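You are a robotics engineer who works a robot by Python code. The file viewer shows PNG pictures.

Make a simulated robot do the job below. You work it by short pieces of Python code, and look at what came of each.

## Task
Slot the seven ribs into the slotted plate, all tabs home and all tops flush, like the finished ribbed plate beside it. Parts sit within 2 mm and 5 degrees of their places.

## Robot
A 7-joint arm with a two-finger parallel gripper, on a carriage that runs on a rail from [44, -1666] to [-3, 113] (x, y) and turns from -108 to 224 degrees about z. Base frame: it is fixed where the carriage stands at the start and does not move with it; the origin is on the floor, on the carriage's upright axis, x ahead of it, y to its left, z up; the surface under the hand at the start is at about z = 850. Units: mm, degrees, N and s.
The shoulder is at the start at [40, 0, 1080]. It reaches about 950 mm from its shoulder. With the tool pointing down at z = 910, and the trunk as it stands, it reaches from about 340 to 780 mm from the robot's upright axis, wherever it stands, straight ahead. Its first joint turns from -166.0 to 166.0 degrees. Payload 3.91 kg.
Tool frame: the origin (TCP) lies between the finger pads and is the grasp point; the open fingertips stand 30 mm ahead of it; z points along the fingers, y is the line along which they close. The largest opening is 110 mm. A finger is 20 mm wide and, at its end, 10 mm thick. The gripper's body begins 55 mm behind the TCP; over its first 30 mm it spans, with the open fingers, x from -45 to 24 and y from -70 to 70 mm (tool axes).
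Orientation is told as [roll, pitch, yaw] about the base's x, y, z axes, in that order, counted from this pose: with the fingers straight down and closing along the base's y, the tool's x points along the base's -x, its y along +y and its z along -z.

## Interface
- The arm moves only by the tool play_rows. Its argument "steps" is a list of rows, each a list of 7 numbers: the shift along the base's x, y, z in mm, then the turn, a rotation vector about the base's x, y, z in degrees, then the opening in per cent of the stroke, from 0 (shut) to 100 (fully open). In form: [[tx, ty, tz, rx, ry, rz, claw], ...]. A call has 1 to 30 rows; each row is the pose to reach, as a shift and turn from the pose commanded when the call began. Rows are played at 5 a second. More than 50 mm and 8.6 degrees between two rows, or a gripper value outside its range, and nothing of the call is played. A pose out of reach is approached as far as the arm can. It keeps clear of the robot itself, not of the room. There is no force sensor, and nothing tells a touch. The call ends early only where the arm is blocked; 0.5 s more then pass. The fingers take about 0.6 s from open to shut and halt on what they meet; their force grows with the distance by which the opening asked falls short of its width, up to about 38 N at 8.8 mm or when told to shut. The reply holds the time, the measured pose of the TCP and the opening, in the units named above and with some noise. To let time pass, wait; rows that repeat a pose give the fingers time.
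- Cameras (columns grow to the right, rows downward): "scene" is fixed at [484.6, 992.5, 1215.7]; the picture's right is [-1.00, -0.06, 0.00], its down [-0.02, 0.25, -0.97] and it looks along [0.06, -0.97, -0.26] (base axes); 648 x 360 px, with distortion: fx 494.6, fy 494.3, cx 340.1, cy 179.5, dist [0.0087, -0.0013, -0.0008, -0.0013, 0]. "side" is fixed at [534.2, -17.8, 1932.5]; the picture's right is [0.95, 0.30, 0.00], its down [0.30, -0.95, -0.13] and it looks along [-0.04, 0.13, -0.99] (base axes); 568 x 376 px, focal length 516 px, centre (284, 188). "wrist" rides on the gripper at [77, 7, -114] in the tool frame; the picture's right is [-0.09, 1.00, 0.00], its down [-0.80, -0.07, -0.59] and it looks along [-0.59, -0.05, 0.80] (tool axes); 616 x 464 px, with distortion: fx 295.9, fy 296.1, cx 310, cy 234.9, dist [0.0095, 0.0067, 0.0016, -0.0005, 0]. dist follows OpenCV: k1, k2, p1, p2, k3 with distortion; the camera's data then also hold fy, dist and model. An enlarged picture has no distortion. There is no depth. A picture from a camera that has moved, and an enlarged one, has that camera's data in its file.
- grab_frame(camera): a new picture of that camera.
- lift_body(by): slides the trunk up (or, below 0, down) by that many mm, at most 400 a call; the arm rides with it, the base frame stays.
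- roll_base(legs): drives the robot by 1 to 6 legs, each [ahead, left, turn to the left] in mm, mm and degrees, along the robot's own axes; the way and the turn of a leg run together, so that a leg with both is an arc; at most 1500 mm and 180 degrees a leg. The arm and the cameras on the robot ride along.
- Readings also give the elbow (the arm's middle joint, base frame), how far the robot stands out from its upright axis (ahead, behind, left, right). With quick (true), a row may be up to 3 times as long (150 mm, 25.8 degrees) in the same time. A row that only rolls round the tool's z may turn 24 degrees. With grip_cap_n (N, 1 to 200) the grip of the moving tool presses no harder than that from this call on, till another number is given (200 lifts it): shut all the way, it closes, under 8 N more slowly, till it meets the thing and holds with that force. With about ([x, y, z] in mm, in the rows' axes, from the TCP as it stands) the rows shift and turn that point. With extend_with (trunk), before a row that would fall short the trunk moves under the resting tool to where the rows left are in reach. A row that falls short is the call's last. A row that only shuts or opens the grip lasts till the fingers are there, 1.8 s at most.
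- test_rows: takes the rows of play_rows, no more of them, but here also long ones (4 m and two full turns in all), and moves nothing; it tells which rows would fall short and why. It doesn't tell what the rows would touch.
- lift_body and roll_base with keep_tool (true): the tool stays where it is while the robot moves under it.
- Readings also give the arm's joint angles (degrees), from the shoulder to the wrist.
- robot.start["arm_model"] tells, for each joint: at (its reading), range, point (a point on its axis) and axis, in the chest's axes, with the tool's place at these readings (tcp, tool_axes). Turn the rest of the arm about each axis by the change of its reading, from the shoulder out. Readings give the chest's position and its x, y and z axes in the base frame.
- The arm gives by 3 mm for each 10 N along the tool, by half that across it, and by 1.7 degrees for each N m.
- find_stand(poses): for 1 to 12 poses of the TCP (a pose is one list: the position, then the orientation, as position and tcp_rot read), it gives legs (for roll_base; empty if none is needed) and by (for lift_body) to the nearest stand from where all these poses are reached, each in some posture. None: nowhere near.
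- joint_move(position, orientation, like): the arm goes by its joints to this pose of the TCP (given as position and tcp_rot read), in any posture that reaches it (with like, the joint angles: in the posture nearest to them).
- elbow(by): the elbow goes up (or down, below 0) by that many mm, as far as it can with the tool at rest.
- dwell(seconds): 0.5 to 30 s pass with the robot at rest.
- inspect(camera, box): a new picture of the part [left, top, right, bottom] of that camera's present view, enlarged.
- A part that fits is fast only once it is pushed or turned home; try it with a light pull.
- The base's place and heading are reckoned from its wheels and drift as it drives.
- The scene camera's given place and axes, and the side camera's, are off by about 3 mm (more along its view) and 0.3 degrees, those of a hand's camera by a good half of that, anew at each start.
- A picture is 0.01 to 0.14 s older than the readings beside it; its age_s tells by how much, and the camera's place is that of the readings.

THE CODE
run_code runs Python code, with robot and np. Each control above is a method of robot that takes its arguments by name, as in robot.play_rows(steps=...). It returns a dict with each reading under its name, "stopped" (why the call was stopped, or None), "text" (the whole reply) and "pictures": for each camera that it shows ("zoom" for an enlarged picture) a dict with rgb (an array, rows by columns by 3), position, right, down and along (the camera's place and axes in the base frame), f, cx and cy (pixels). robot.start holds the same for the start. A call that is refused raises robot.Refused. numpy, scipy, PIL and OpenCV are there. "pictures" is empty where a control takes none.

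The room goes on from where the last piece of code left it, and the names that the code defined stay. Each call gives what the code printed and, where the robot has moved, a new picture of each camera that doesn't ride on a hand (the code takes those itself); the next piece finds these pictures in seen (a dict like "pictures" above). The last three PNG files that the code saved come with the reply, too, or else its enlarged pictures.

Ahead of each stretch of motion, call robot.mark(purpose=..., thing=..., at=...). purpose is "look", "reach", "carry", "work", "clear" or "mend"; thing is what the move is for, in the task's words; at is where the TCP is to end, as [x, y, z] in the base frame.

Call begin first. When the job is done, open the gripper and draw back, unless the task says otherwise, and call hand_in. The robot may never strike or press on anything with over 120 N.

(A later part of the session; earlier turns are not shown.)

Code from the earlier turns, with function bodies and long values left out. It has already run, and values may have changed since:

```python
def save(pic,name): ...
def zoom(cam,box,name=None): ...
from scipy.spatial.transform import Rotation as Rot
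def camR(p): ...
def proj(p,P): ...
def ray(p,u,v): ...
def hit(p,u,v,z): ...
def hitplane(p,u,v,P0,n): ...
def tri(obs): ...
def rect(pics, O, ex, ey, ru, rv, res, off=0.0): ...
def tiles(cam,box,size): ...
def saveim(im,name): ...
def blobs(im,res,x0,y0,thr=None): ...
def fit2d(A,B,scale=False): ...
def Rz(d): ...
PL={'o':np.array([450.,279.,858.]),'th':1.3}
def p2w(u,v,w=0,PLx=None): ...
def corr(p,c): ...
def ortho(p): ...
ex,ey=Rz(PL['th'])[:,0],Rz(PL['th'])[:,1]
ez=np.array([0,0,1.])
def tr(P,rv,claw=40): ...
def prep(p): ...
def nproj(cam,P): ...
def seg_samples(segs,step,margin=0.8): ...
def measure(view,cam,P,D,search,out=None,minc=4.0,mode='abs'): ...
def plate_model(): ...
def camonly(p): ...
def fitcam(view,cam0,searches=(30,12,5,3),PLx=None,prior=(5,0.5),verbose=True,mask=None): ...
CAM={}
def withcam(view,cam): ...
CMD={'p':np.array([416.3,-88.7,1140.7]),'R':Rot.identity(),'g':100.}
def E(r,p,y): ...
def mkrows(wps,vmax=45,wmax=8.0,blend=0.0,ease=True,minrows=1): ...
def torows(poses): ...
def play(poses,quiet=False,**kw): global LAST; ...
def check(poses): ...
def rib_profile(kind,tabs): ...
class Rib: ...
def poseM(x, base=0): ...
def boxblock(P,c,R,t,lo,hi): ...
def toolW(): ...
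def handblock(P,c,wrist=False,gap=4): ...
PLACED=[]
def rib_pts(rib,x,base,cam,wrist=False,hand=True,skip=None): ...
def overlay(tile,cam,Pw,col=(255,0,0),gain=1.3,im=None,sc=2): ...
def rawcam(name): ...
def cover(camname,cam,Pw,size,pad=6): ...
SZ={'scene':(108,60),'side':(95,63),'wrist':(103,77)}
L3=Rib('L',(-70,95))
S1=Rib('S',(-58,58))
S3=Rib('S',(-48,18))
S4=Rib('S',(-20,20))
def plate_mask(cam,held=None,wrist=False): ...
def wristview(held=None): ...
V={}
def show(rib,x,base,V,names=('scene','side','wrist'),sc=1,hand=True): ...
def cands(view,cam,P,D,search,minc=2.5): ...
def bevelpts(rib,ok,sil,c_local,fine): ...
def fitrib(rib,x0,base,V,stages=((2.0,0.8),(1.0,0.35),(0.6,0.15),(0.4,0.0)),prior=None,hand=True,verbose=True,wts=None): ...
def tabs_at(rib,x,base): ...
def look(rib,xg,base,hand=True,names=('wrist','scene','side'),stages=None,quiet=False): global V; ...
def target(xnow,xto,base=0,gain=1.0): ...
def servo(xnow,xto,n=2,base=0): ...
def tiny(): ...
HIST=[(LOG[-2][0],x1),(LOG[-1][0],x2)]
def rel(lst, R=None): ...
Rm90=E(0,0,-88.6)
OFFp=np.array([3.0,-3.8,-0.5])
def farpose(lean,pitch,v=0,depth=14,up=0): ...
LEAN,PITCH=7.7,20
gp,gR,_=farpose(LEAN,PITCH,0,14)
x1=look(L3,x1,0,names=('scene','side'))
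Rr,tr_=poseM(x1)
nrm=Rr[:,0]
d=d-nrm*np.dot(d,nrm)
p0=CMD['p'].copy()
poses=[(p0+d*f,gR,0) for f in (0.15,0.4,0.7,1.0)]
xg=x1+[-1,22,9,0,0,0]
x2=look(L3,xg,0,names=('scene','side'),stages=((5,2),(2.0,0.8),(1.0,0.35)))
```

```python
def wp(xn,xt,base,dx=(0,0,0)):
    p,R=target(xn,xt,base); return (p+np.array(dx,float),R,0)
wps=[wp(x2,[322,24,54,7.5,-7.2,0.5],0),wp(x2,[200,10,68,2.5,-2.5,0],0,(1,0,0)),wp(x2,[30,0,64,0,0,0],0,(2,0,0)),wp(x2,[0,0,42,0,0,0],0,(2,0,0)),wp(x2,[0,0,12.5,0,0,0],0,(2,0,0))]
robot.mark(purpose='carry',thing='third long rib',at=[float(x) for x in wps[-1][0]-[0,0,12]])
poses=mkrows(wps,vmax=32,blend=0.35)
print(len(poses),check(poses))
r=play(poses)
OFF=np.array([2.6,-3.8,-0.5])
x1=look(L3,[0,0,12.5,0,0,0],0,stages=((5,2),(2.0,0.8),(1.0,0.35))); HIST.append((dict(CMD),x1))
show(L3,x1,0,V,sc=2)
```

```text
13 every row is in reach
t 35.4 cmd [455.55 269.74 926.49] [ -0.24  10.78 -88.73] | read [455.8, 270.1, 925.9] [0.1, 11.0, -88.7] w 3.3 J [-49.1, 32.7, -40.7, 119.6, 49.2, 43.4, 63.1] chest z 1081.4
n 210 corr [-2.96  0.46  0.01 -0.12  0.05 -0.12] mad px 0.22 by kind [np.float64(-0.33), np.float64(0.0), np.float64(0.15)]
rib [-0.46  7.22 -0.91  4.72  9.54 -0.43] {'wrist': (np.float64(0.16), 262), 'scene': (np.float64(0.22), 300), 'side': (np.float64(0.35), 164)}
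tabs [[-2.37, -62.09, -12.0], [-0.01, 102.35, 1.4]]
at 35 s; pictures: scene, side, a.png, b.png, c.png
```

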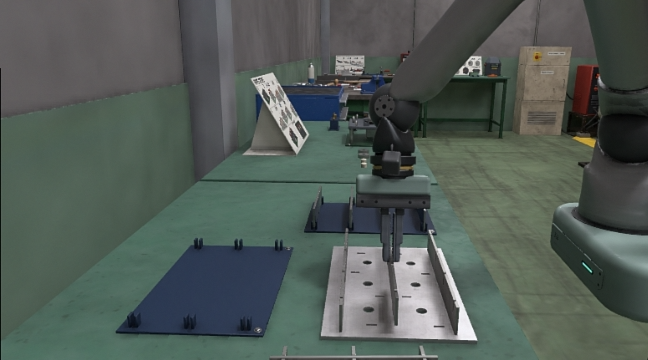

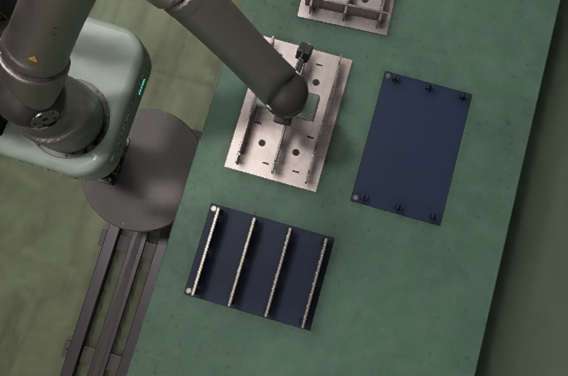

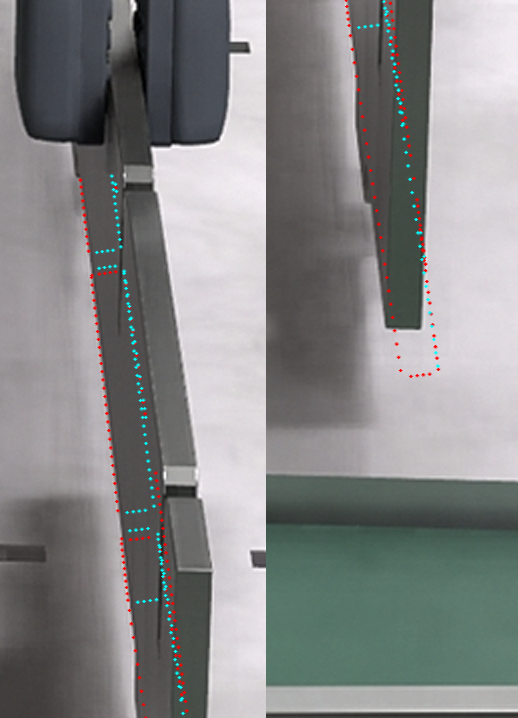

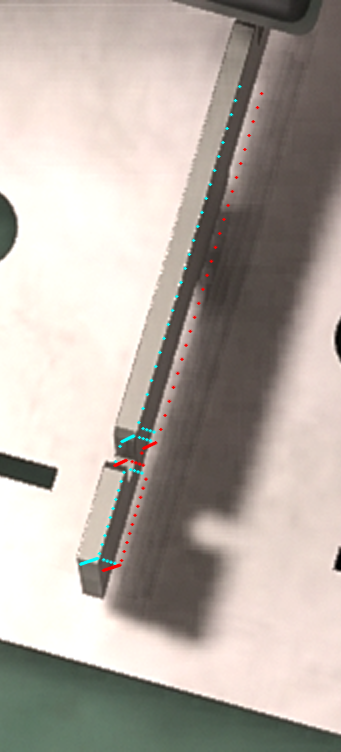

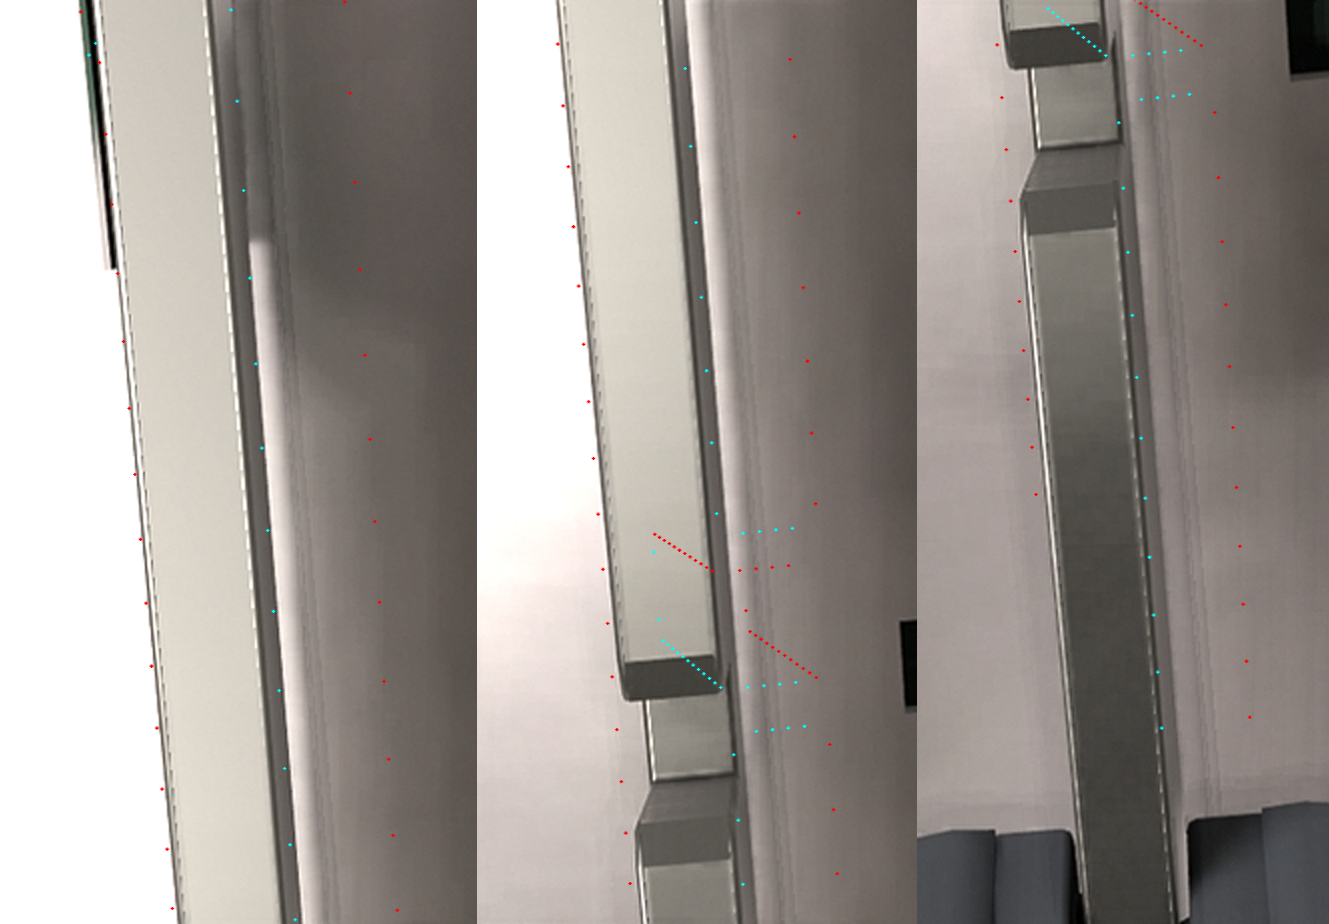

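```python
def score(rib,x,base,V,hand=True):
    R,t=poseM(x,base); tot=0
    for n,(T,cam) in V.items():
        ok,sil=rib_pts(rib,x,base,cam,n=='wrist',hand)
        if ok.sum()<5: continue
        P,D,Wt=bevelpts(rib,ok,sil,None,n=='wrist')
        x_,n_,sc,En,F,ln=cands(T,cam,P@R.T+t,D@R.T,4)
        k=(F>0)&(ln>1e-6); En=En[k]/(En[k].max(1,keepdims=True)+6)
        wt=Wt[k]*np.where(abs(D[k][:,0])>0.5,3.0,1.0)
        tot+=(En[:,np.argmin(abs(sc))]*wt).sum()/max(wt.sum(),1)
    return tot/len(V)
def robustfit(rib,xg,base,V,hand=True,ns=6,spread=(1.2,1.2,1.2,0.3,0.3,0.3)):
    rng=np.random.default_rng(0); res=[]; xg=np.array(xg,float)
    for i in range(ns):
        xs=xg+(rng.normal(size=6)*spread if i else 0)
        x=fitrib(rib,xs,base,V,hand=hand,verbose=False,prior=(xg,np.array([2,2,2,0.5,0.5,0.5])),stages=((2.5,0.9),(1.2,0.4),(0.6,0.15)))
        res.append((score(rib,x,base,V,hand),x))
        s=sorted(res,key=lambda a:-a[0])
        if len(s)>=2 and s[0][0]>0.42 and np.abs(s[0][1]-s[1][1]).max()<0.25: break
    print([round(a[0],2) for a in s])
    return fitrib(rib,s[0][1],base,V,hand=hand,stages=((0.8,0.2),(0.6,0.1),(0.4,0.0)))
def look(rib,xg,base,hand=True,names=('wrist','scene','side')):
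    global V
    V={}; xg=np.array(xg,float); R,t=poseM(xg,base)
    for n in names:
        if n=='wrist': V[n]=wristview((rib,xg,base)); continue
        ok,sil=rib_pts(rib,xg,base,CAM[n],hand=hand)
        if ok.sum()>5:
            T=cover(n,CAM[n],(rib.P@R.T+t)[ok],SZ[n])
            if T: V[n]=(T,CAM[n])
    x=robustfit(rib,xg,base,V,hand); print('tabs',tabs_at(rib,x,base)); return x
x1=robustfit(L3,[0,0,12.5,0,0,0],0,V); print(tabs_at(L3,x1,0)); HIST[-1]=(dict(CMD),x1)
show(L3,x1,0,V,sc=2)
```

```text
[np.float64(0.57), np.float64(0.57), np.float64(0.25), np.float64(0.24), np.float64(0.24), np.float64(0.22)]
rib [ 2.46  0.06 10.87  0.31  0.13 -0.2 ] {'wrist': (np.float64(0.44), 272), 'scene': (np.float64(0.58), 318), 'side': (np.float64(0.66), 231)}
[[2.2, -69.91, 4.99], [2.78, 95.08, 5.88]]
at 35 s; pictures: a.png, b.png, c.png
```

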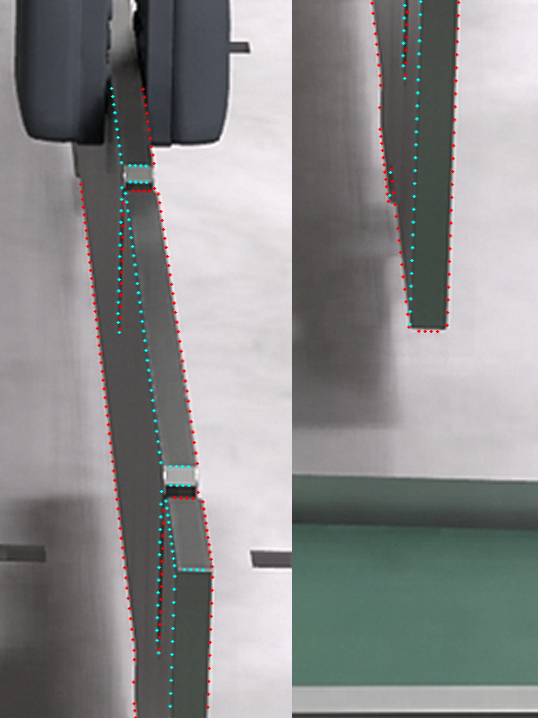

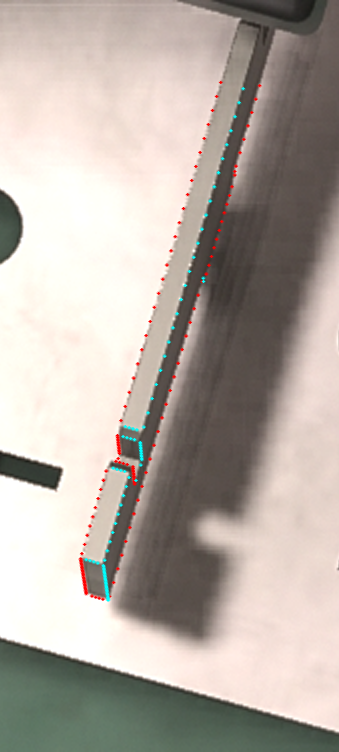

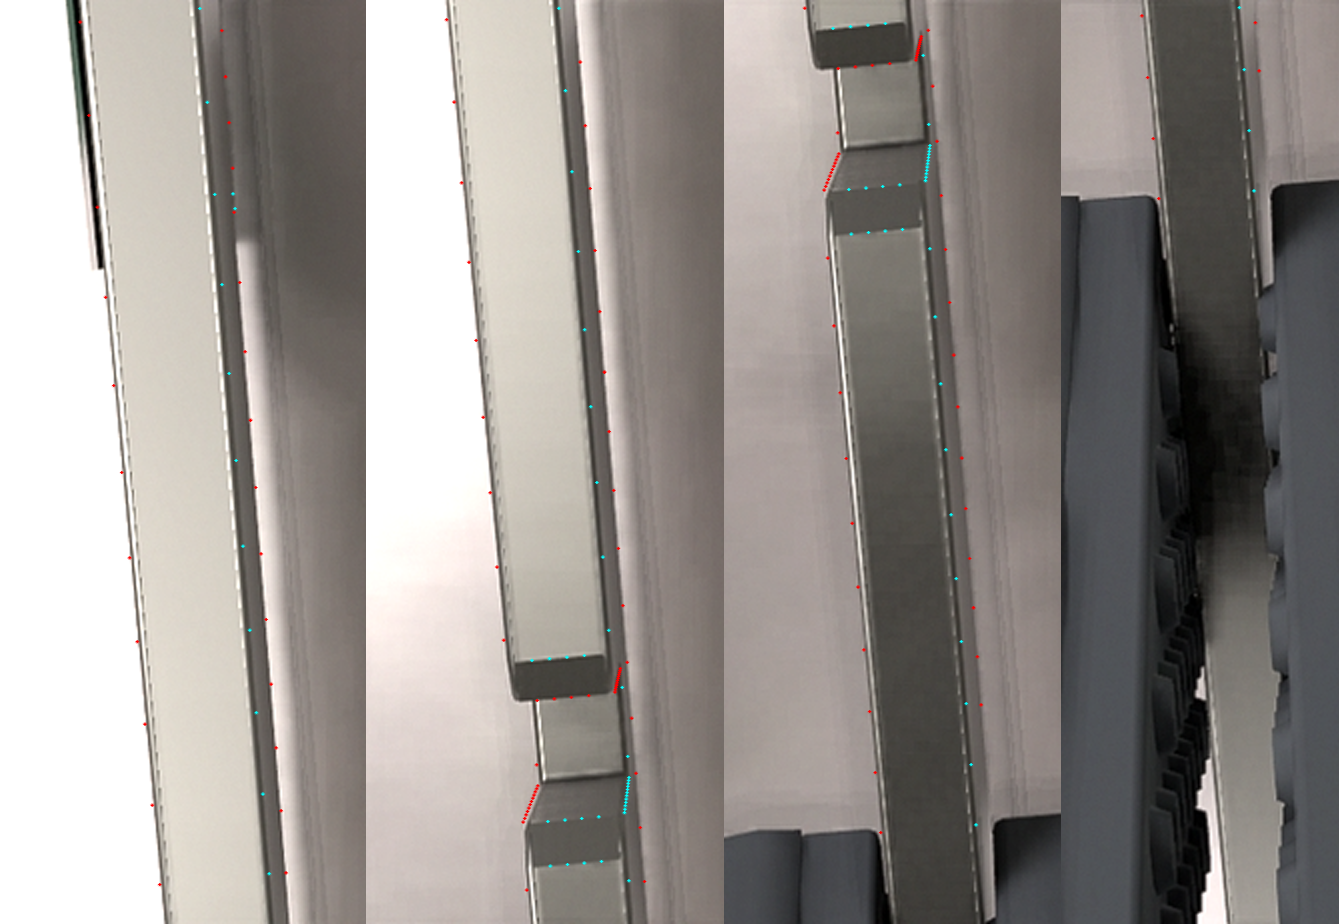

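```python
p,R=target(x1,[0.1,0,7.0,0.05,0,-0.03],0)
p2,R2=target(x1,[0.1,0,4.0,0.05,0,-0.03],0)
play([(p,R,0),(p2,R2,0)])
x2=look(L3,[0,0,5,0,0,0],0); HIST.append((dict(CMD),x2)); tiny()
```

```text
t 36.1 cmd [453.07 269.89 919.64] [ -0.11  10.53 -88.53] | read [451.9, 271.2, 920.5] [0.0, 10.5, -88.7] w 3.3 J [-49.2, 33.2, -40.3, 120.1, 49.6, 42.5, 63.0] chest z 1081.4
n 179 corr [-2.39  2.86 -0.64 -0.1   0.   -0.21] mad px 0.25 by kind [np.float64(-0.34), None, np.float64(0.15)]
[np.float64(0.55), np.float64(0.55)]
rib [ 0.07  0.23  4.96 -0.16  0.01 -0.17] {'wrist': (np.float64(0.4), 264), 'scene': (np.float64(0.55), 306), 'side': (np.float64(0.66), 220)}
tabs [[-0.14, -69.79, -0.34], [0.36, 95.21, -0.81]]
at 36 s; pictures: scene, side
```

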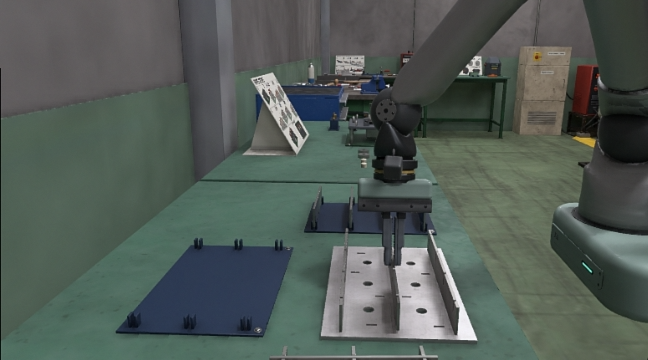

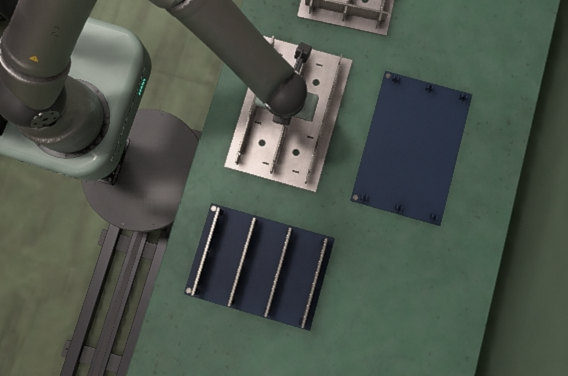

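```python
robot.mark(purpose='work',thing='third long rib',at=[float(x) for x in CMD['p']+[0,0,-5]])
Rn=Rot.from_rotvec(np.radians(Rz(PL['th'])@[0.08,0,0.1]))*CMD['R']
play(rel([(0,-0.1,-2.2),(0,-0.2,-4.8),(0,-0.2,-7.5)],Rn))
x3=look(L3,[0,0,0.3,0,0,0],0); HIST.append((dict(CMD),x3)); tiny()
```

```text
t 36.8 cmd [453.08 269.69 912.14] [ -0.11  10.61 -88.43] | read [453.5, 270.9, 915.2] [-0.1, 10.7, -88.2] w 3.3 J [-49.2, 34.1, -40.6, 120.1, 51.1, 42.7, 61.2] chest z 1081.4
n 172 corr [-2.33  1.54 -0.43 -0.09  0.07 -0.17] mad px 0.28 by kind [np.float64(-0.38), None, np.float64(0.2)]
[np.float64(0.57), np.float64(0.56)]
rib [ 0.06 -0.21  0.06 -0.07  0.09  0.1 ] {'wrist': (np.float64(0.45), 198), 'scene': (np.float64(0.56), 232), 'side': (np.float64(0.7), 181)}
tabs [[0.17, -70.22, -5.35], [-0.12, 94.78, -5.56]]
at 37 s; pictures: scene, side
```

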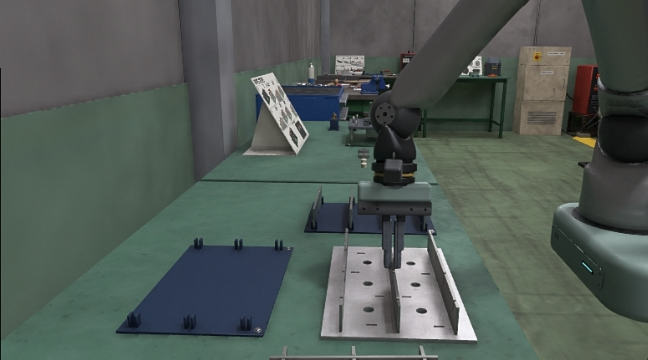

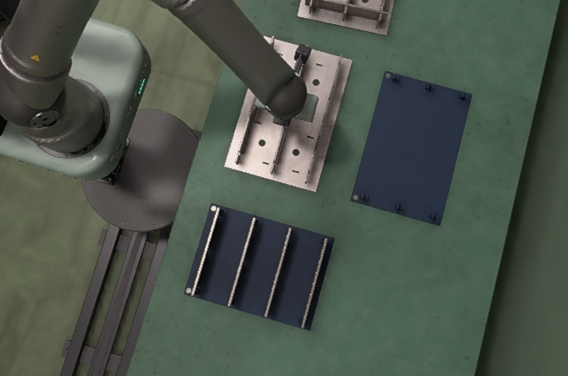

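```python
PLACED.append((L3,np.array([0,0,0,0,0,0.]),0))
robot.mark(purpose='clear',thing='third long rib',at=[float(x) for x in p2w(0,-12,90)+OFF])
p0=CMD['p'].copy()
play([(p0+[0,0,2.5],CMD['R'],8),(p0+[0,0,4],CMD['R'],18),(p0+[0,-2,18],CMD['R'],22),(p0+[0,-10,40],CMD['R'],22)],quiet=True)
OFFr=np.array([3.3,-4.3,-1.3]); OFF=OFFr
def pick_short(u,vloc,R,via,name):
    g=p2w(u,-330+vloc,46.5)+OFFr
    robot.mark(purpose='reach',thing=name,at=[float(x) for x in g])
    poses=mkrows(via+[(p2w(u,-330+vloc+4,88)+OFFr,R,22),(p2w(u,-330+vloc,70)+OFFr,R,20),(g,R,14)],vmax=42,wmax=8.3,blend=0.2)
    # slow the last bit
    poses=poses[:-1]+[((poses[-2][0]+3*g)/4,R,15),(g,R,10),(g,R,0),(g,R,0)]
    print(len(poses),check(poses))
    return play(poses)
r=pick_short(70,18,Rm90,[(p2w(8,-60,105)+OFFr,E(0,8,-88.6),22),(p2w(64,-280,102)+OFFr,Rm90,22)],'short rib for the first cross row')
xs=look(S3,[70,-330,3.5,0,0,0],0,names=('scene','side'))
zoom('scene',[300,130,440,240],'a');
w=robot.grab_frame(camera='wrist')['pictures']['wrist']; save(w,'b.png')
```

```text
13 every row is in reach
t 41.1 cmd [530.36 -35.63 903.2 ] [  0.    0.  -88.6] | read [530.8, -35.3, 903.2] [0.2, 0.1, -88.6] w 3.9 J [-15.8, 45.8, -44.8, 104.0, 42.7, 48.5, 38.5] chest z 1080.3
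[np.float64(0.69), np.float64(0.69)]
rib [  69.36 -329.46    4.1    -0.03   -0.27   -0.12] {'scene': (np.float64(0.55), 167), 'side': (np.float64(0.82), 88)}
tabs [[69.29, -377.47, -1.38], [69.43, -311.47, -1.41]]
a 3.26 times; it has an f, cx and cy of its own (359, 648, 3) 1613.2 226.3 161.6
at 41 s; pictures: scene, side, a.png, b.png
```

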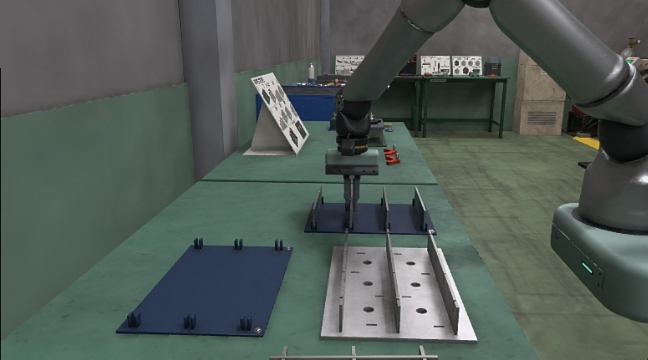

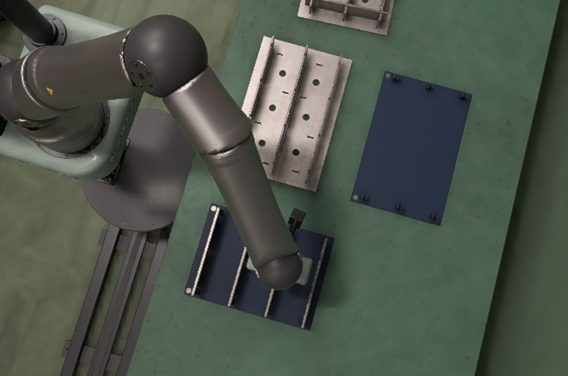

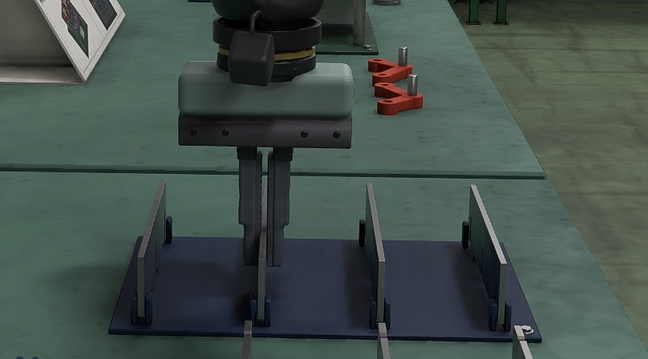

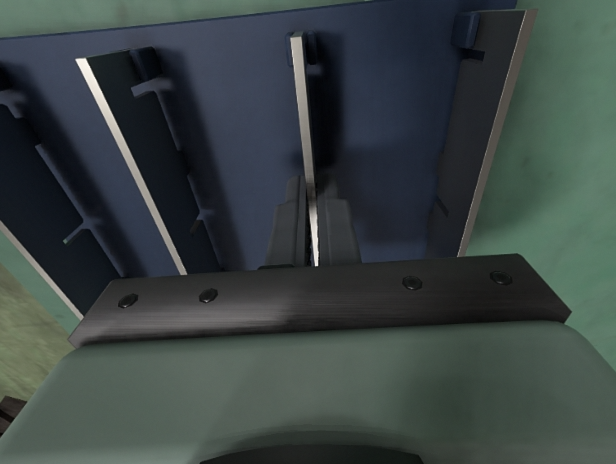

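```python
R0=E(0,0,1.4)
OFFq=np.array([2.7,-4.3,-1.0])
def carry_short(rib,u,vloc,yaw0,vrow,base,utcp,name):
    global OFF
    Ra=E(0,0,yaw0); h=p2w(utcp,vrow,89.5)+OFFq
    robot.mark(purpose='carry',thing=name,at=[float(x) for x in p2w(utcp,vrow,43)+OFFq])
    g=CMD['p'].copy()
    poses=[(g+[0,0,6],Ra,0),(g+[0,0,24],Ra,0),(g+[0,2,48],Ra,0)]
    sv=dict(CMD); CMD.update(p=poses[-1][0],R=Ra)
    a=g+[0,0,62]; b=h+[0,0,16]
    yw=lambda f: E(0,0,yaw0+(1.4-yaw0)*f)
    poses+=mkrows([(a+(b-a)*0.08,yw(0.08),0),(a+(b-a)*0.93,yw(0.95),0),(h,R0,0)],vmax=42,wmax=8.3,blend=0.3)
    CMD.update(sv)
    print(len(poses),check(poses))
    play(poses); OFF=OFFq
    x=look(rib,[0,vrow,46.5,0,0,0],base); HIST.append((dict(CMD),x)); return x
x1=carry_short(S3,70,18,-88.6,-120,90,-18,'short rib for the first cross row')
show(S3,x1,90,V,sc=1)
```

```text
15 every row is in reach
t 44.7 cmd [437.43 154.32 946.5 ] [0.  0.  1.4] | read [437.3, 155.5, 947.1] [0.2, -0.1, 1.5] w 3.9 J [-31.0, 22.2, -29.0, 125.2, 18.5, 36.5, -12.5] chest z 1080.6
n 179 corr [-1.52 -0.54 -0.74 -0.06 -0.08 -0.2 ] mad px 0.13 by kind [np.float64(-0.18), np.float64(0.0), np.float64(0.09)]
[np.float64(0.46), np.float64(0.46)]
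rib [  -0.93 -117.79   47.08    0.31   -0.13    0.02] {'wrist': (np.float64(0.3), 310), 'scene': (np.float64(0.57), 398), 'side': (np.float64(0.49), 139)}
tabs [[47.08, -117.75, 41.69], [-18.91, -117.77, 41.54]]
at 45 s; pictures: scene, side, a.png, b.png, c.png
```

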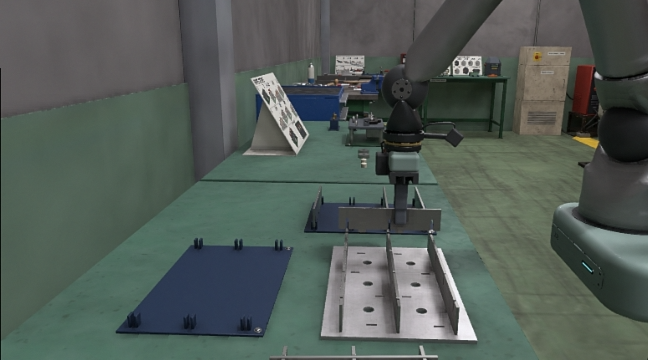

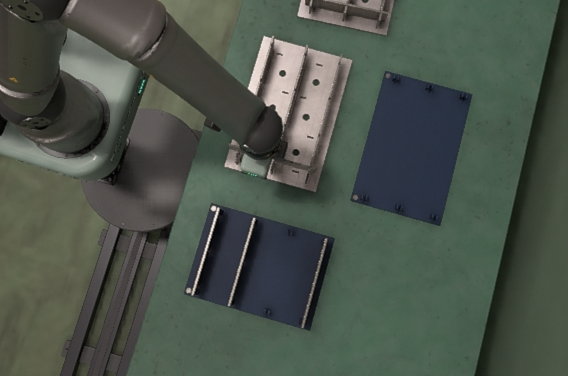

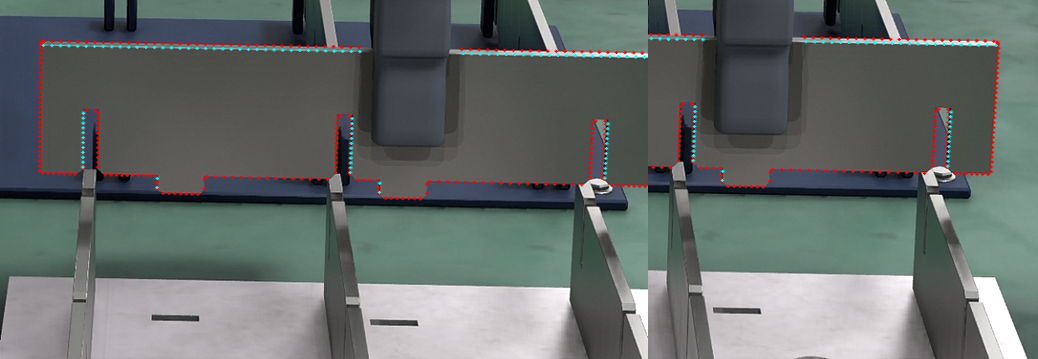

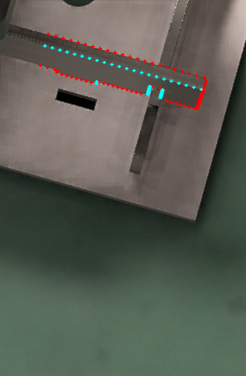

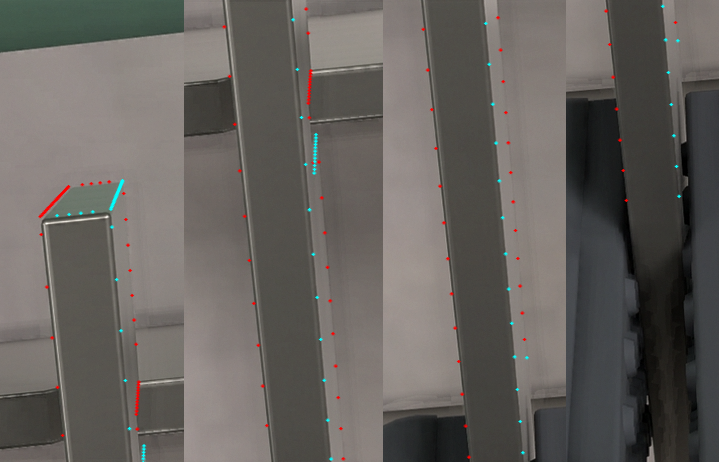

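```python
def descend(rib,x,vrow,base,bias=(0,0),wend=9):
    ps=[target(x,[bias[0],vrow+bias[1],w,0,0,0],base) for w in (43,35,26,19,14,wend)]
    return play([(p,R,0) for p,R in ps])
descend(S3,x1,-120,90,(0,0.3))
x2=look(S3,[0,-120,9.5,0,0,0],90); HIST.append((dict(CMD),x2))
show(S3,x2,90,V,names=('scene',),sc=1)
```

```text
t 46.4 cmd [438.49 152.68 908.47] [-0.31  0.13  1.38] | read [438.3, 153.5, 909.5] [-0.1, 0.1, 1.5] w 3.9 J [-29.4, 27.6, -27.5, 125.8, 23.8, 31.7, -17.3] chest z 1080.4
n 91 corr [-2.51  0.61 -0.15 -0.1  -0.06 -0.11] mad px 0.13 by kind [np.float64(-0.13), np.float64(0.02), np.float64(0.19)]
[np.float64(0.44), np.float64(0.44)]
rib [   0.39 -120.17    8.86    0.03   -0.      0.01] {'wrist': (np.float64(0.26), 282), 'scene': (np.float64(0.67), 285), 'side': (np.float64(0.4), 121)}
tabs [[48.39, -120.16, 3.36], [-17.61, -120.17, 3.36]]
at 46 s; pictures: scene, side, a.png
```

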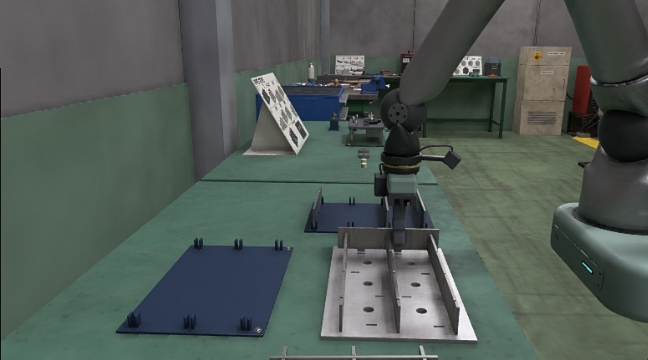

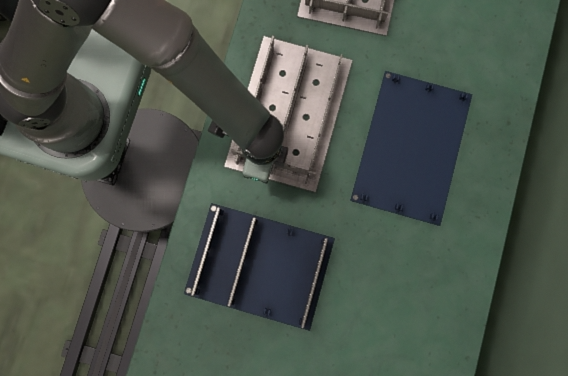

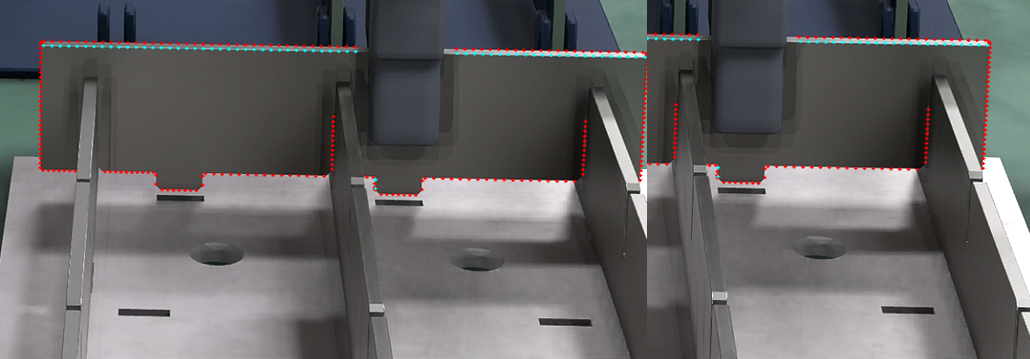

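```python
robot.mark(purpose='work',thing='short rib for the first cross row',at=[float(x) for x in CMD['p']+[0,0,-8.9]])
play(rel([(-0.3,0.1,-3),(-0.4,0.1,-6),(-0.4,0.1,-9),(-0.4,0.1,-12)]))
x3=look(S3,[0,-120,0.3,0,0,0],90); HIST.append((dict(CMD),x3))
show(S3,x3,90,V,names=('scene',),sc=1)
```

```text
t 47.4 cmd [438.08 152.77 896.47] [-0.31  0.13  1.38] | read [438.8, 154.4, 899.6] [0.1, 0.1, 1.5] w 3.9 J [-28.2, 28.7, -26.3, 125.8, 24.9, 30.6, -18.4] chest z 1080.6
n 89 corr [-1.64 -0.26  1.08 -0.04 -0.11 -0.19] mad px 0.16 by kind [np.float64(-0.11), np.float64(-0.01), np.float64(0.24)]
[np.float64(0.41), np.float64(0.41), np.float64(0.41), np.float64(0.41), np.float64(0.41), np.float64(0.41)]
rib [   0.19 -120.25   -0.1     0.09    0.04    0.04] {'wrist': (np.float64(0.26), 236), 'scene': (np.float64(0.63), 212), 'side': (np.float64(0.36), 102)}
tabs [[48.18, -120.21, -5.63], [-17.82, -120.25, -5.59]]
at 47 s; pictures: scene, side, a.png
```

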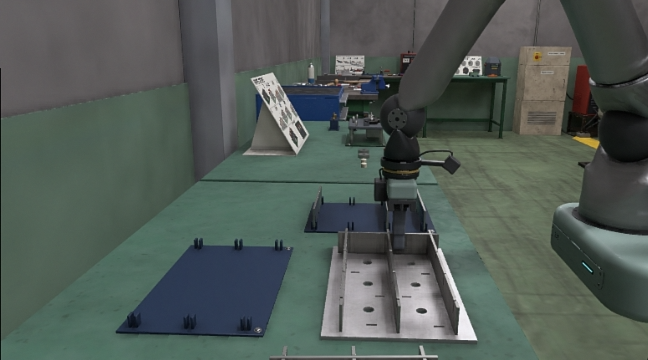

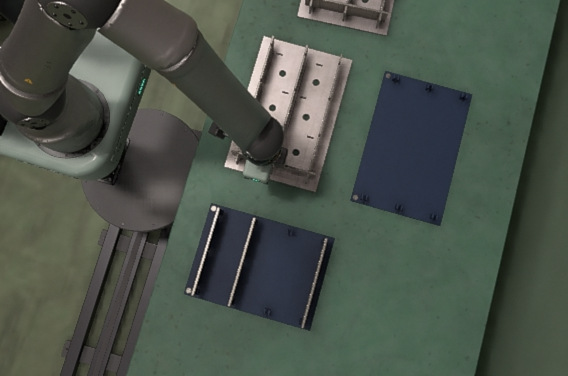

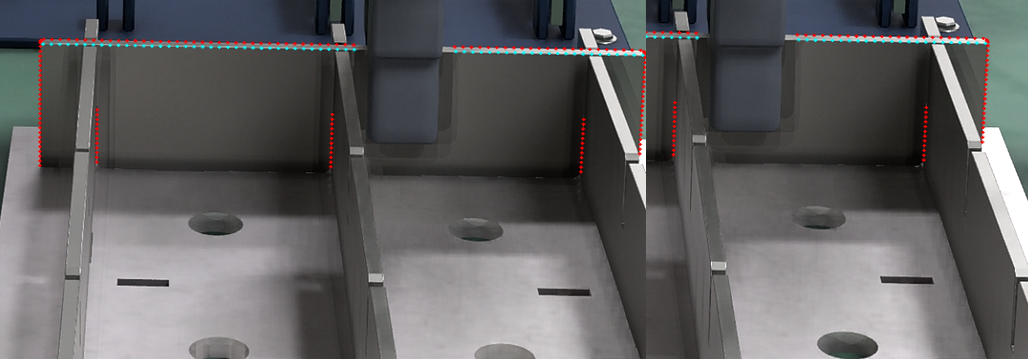

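```python
def release(name):
    p0=CMD['p'].copy()
    robot.mark(purpose='clear',thing=name,at=[float(x) for x in p0+[0,0,44]])
    play([(p0+[0,0,2.5],CMD['R'],8),(p0+[0,0,4],CMD['R'],18),(p0+[0,0,18],CMD['R'],22),(p0+[0,-2,44],CMD['R'],22)],quiet=True)
def via_to(u,vloc,yaw):
    a=CMD['p']+[0,0,12]; b=p2w(u,-330+vloc+4,98)+OFFr
    return [(a+(b-a)*0.08,E(0,0,1.4+(yaw-1.4)*0.08),22),(a+(b-a)*0.94,E(0,0,1.4+(yaw-1.4)*0.96),22)]
PLACED.append((S3,np.array([0,-120,0,0,0,0.]),90))
release('short rib for the first cross row')
OFFr=np.array([3.8,-4.3,-1.3]); OFF=OFFr
r=pick_short(-80,18,Rm90,via_to(-80,18,-88.6),'short rib for the second cross row')
xs=look(S1,[-80,-330,3.8,0,0,0],0,names=('scene','side'))
assert 2.5<r['gripper_width']<4.8 and abs(xs[0]+80)<1.5
OFFq=np.array([3.2,-5.2,-1.2])
x1=carry_short(S1,-80,18,-88.6,-40,90,-18,'short rib for the second cross row')
show(S1,x1,90,V,sc=1)
```

```text
16 every row is in reach
t 52.5 cmd [380.9  -39.03 903.2 ] [  0.    0.  -88.6] | read [381.1, -38.8, 905.1] [0.0, 0.1, -88.5] w 3.3 J [-16.1, 31.0, -46.5, 130.8, 41.9, 34.1, 26.0] chest z 1079.3
[np.float64(0.55), np.float64(0.55)]
rib [ -80.45 -329.48    3.94   -0.      0.06   -0.  ] {'scene': (np.float64(0.49), 166), 'side': (np.float64(0.6), 91)}
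tabs [[-80.46, -387.48, -1.56], [-80.45, -271.48, -1.56]]
15 every row is in reach
t 56.0 cmd [436.11 233.4  946.3 ] [0.  0.  1.4] | read [436.8, 236.2, 945.3] [-0.1, 0.1, 1.6] w 3.3 J [-43.1, 24.4, -30.5, 122.2, 19.6, 38.3, -2.2] chest z 1079.2
n 207 corr [-1.64 -0.59 -0.71  0.02 -0.06 -0.22] mad px 0.13 by kind [np.float64(-0.2), np.float64(-0.04), np.float64(0.1)]
[np.float64(0.42), np.float64(0.42)]
rib [  0.39 -38.11  45.14  -0.15   0.05   0.1 ] {'wrist': (np.float64(0.28), 320), 'scene': (np.float64(0.53), 391), 'side': (np.float64(0.41), 139)}
tabs [[58.38, -38.02, 39.59], [-57.62, -38.22, 39.7]]
at 56 s; pictures: scene, side, a.png, b.png, c.png
```

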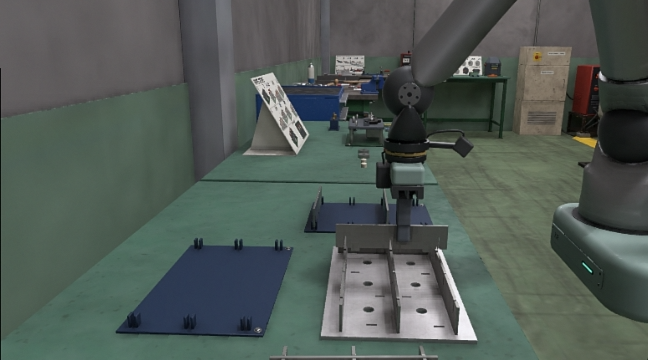

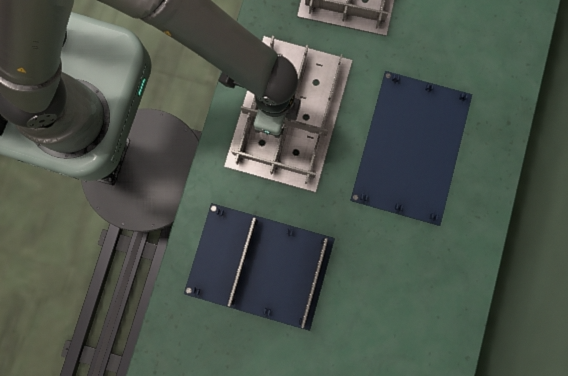

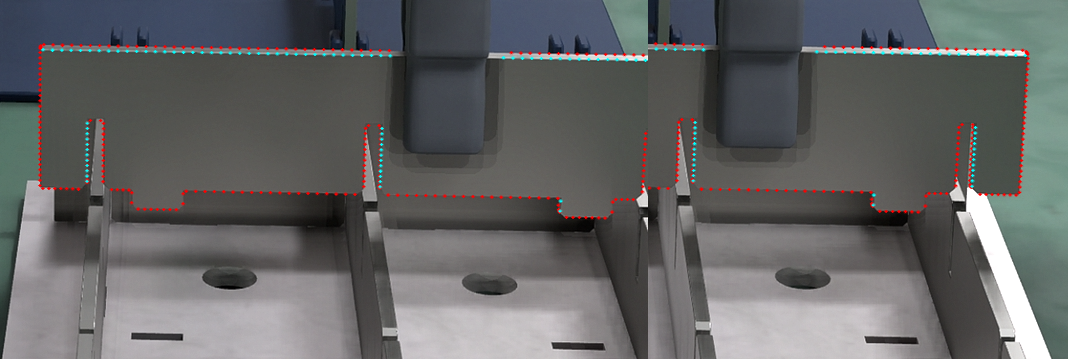

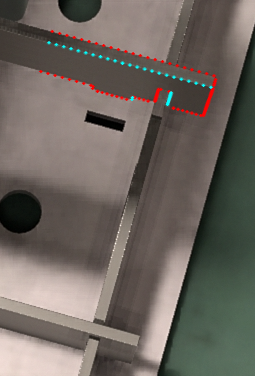

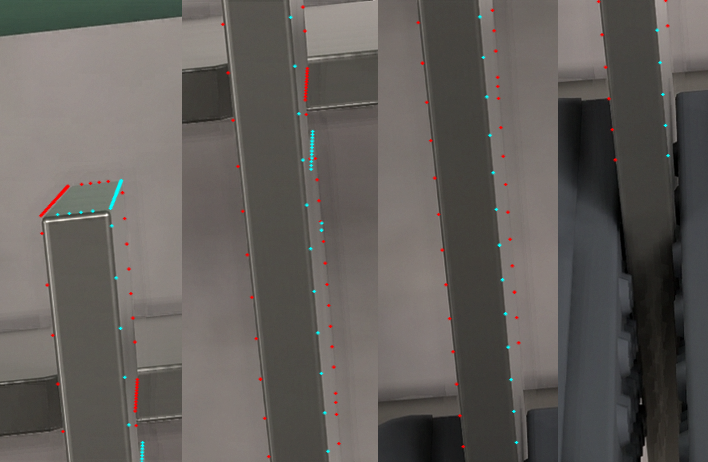

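```python
descend(S1,x1,-40,90,(0.1,0.9),wend=8.5)
x2=look(S1,[0,-40,9.3,0,0,0],90); HIST.append((dict(CMD),x2))
show(S1,x2,90,V,names=('scene',),sc=1)
```

```text
t 57.6 cmd [435.81 232.32 909.63] [ 0.15 -0.05  1.3 ] | read [436.2, 233.7, 909.0] [-0.1, 0.0, 1.5] w 3.3 J [-39.7, 28.7, -26.9, 123.3, 23.4, 33.0, -5.6] chest z 1079.2
n 119 corr [-0.56 -0.03 -1.01  0.04  0.09 -0.2 ] mad px 0.17 by kind [np.float64(-0.33), np.float64(-0.0), np.float64(0.22)]
[np.float64(0.43), np.float64(0.43)]
rib [ -0.2  -40.35   7.03  -0.05   0.09  -0.05] {'wrist': (np.float64(0.28), 306), 'scene': (np.float64(0.6), 294), 'side': (np.float64(0.4), 130)}
tabs [[57.79, -40.4, 1.44], [-58.21, -40.31, 1.63]]
at 58 s; pictures: scene, side, a.png
```

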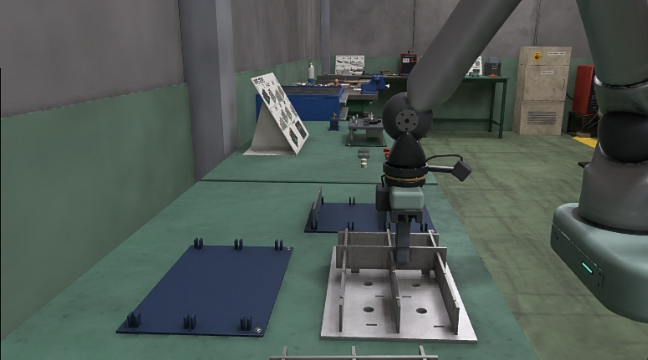

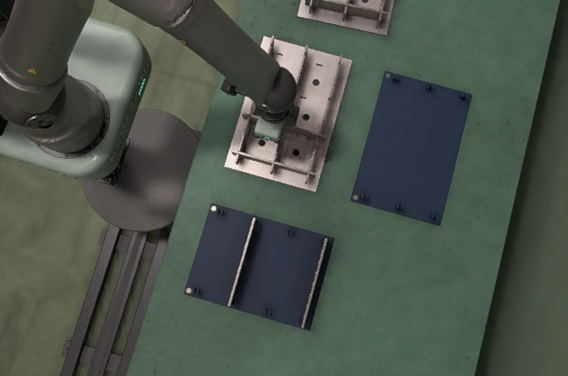

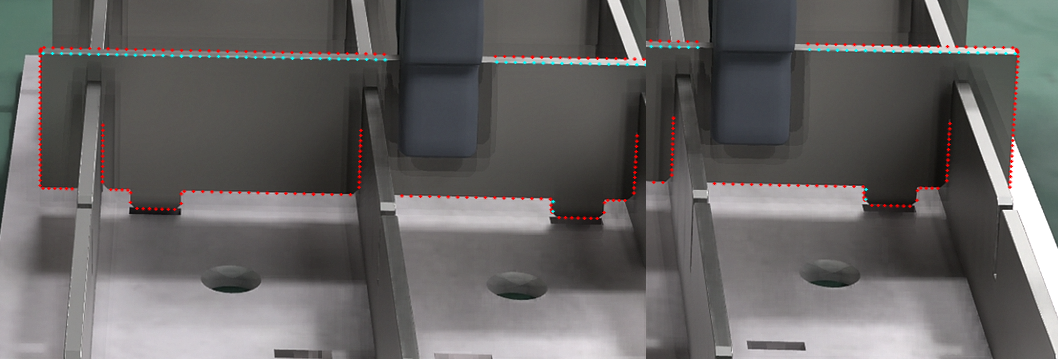

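```python
robot.mark(purpose='work',thing='short rib for the second cross row',at=[float(x) for x in CMD['p']+[0,0,-7]])
play(rel([(0.1,0.4,-2),(0.1,0.5,-4.5),(0.1,0.5,-7.5),(0.1,0.5,-10.2)]))
x3=look(S1,[0,-40,0.3,0,0,0],90); HIST.append((dict(CMD),x3))
show(S1,x3,90,V,names=('scene',),sc=1)
```

```text
t 58.6 cmd [435.9  232.82 899.43] [ 0.15 -0.05  1.3 ] | read [435.8, 235.0, 902.3] [0.0, 0.1, 1.4] w 3.3 J [-38.7, 29.6, -25.9, 123.4, 24.3, 31.9, -6.6] chest z 1079.4
n 117 corr [-1.24 -0.11  0.31 -0.01  0.04 -0.08] mad px 0.18 by kind [np.float64(-0.25), np.float64(0.01), np.float64(0.22)]
[np.float64(0.44), np.float64(0.43)]
rib [  0.18 -40.26  -0.1    0.1    0.04  -0.02] {'wrist': (np.float64(0.25), 232), 'scene': (np.float64(0.61), 211), 'side': (np.float64(0.41), 105)}
tabs [[58.18, -40.27, -5.64], [-57.82, -40.24, -5.55]]
at 59 s; pictures: scene, side, a.png
```

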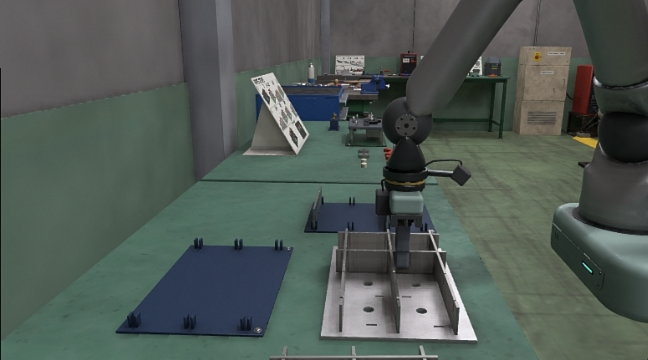

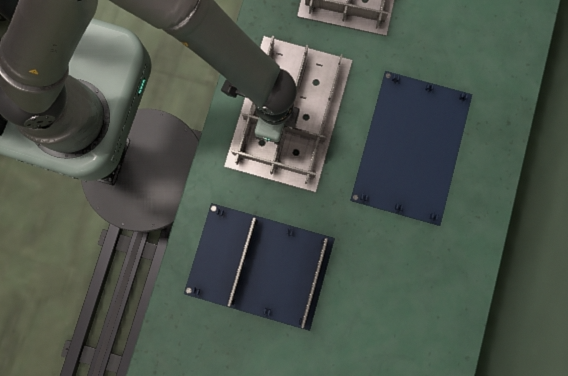

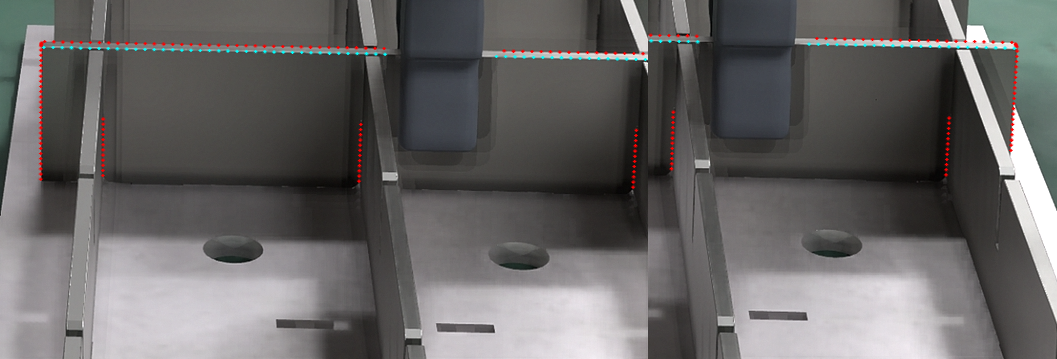

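```python
PLACED.append((S1,np.array([0,-40,0,0,0,0.]),90))
release('short rib for the second cross row')
OFFr=np.array([3.9,-4.3,-1.5]); OFF=OFFr
r=pick_short(145,18,Rm90,via_to(145,18,-88.6),'short rib for the third cross row')
xs=look(S4,[145,-330,3.8,0,0,0],0,names=('scene','side'))
assert 2.5<r['gripper_width']<4.8 and abs(xs[0]-145)<1.5
OFFq=np.array([3.1,-5.6,-0.5])
x1=carry_short(S4,145,18,-88.6,40,90,-18,'short rib for the third cross row')
show(S4,x1,90,V,sc=1)
```

```text
16 every row is in reach
t 64.1 cmd [605.94 -33.93 903.  ] [  0.    0.  -88.6] | read [606.5, -33.4, 903.5] [-0.3, 0.1, -88.4] w 3.5 J [-13.5, 54.3, -44.6, 86.7, 42.5, 57.4, 45.7] chest z 1079.4
[np.float64(0.43), np.float64(0.43)]
rib [ 145.32 -329.09    4.01   -0.07    0.07   -0.06] {'scene': (np.float64(0.44), 167), 'side': (np.float64(0.41), 88)}
tabs [[145.29, -349.09, -1.47], [145.33, -309.09, -1.52]]
16 every row is in reach
t 67.8 cmd [434.2  312.98 947.  ] [0.  0.  1.4] | read [434.5, 314.2, 947.4] [-0.1, 0.1, 1.4] w 3.5 J [-51.7, 27.6, -30.1, 117.0, 20.6, 40.8, 7.2] chest z 1079.8
n 192 corr [-0.74  0.14 -0.35 -0.08 -0.11 -0.19] mad px 0.13 by kind [np.float64(-0.31), np.float64(-0.03), np.float64(0.12)]
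[np.float64(0.42), np.float64(0.41), np.float64(0.41), np.float64(0.41), np.float64(0.41), np.float64(0.41)]
rib [ 0.33 39.68 46.8  -0.24  0.03 -0.08] {'wrist': (np.float64(0.32), 316), 'scene': (np.float64(0.51), 397), 'side': (np.float64(0.38), 133)}
tabs [[20.33, 39.63, 41.29], [-19.67, 39.68, 41.31]]
at 68 s; pictures: scene, side, a.png, b.png, c.png
```

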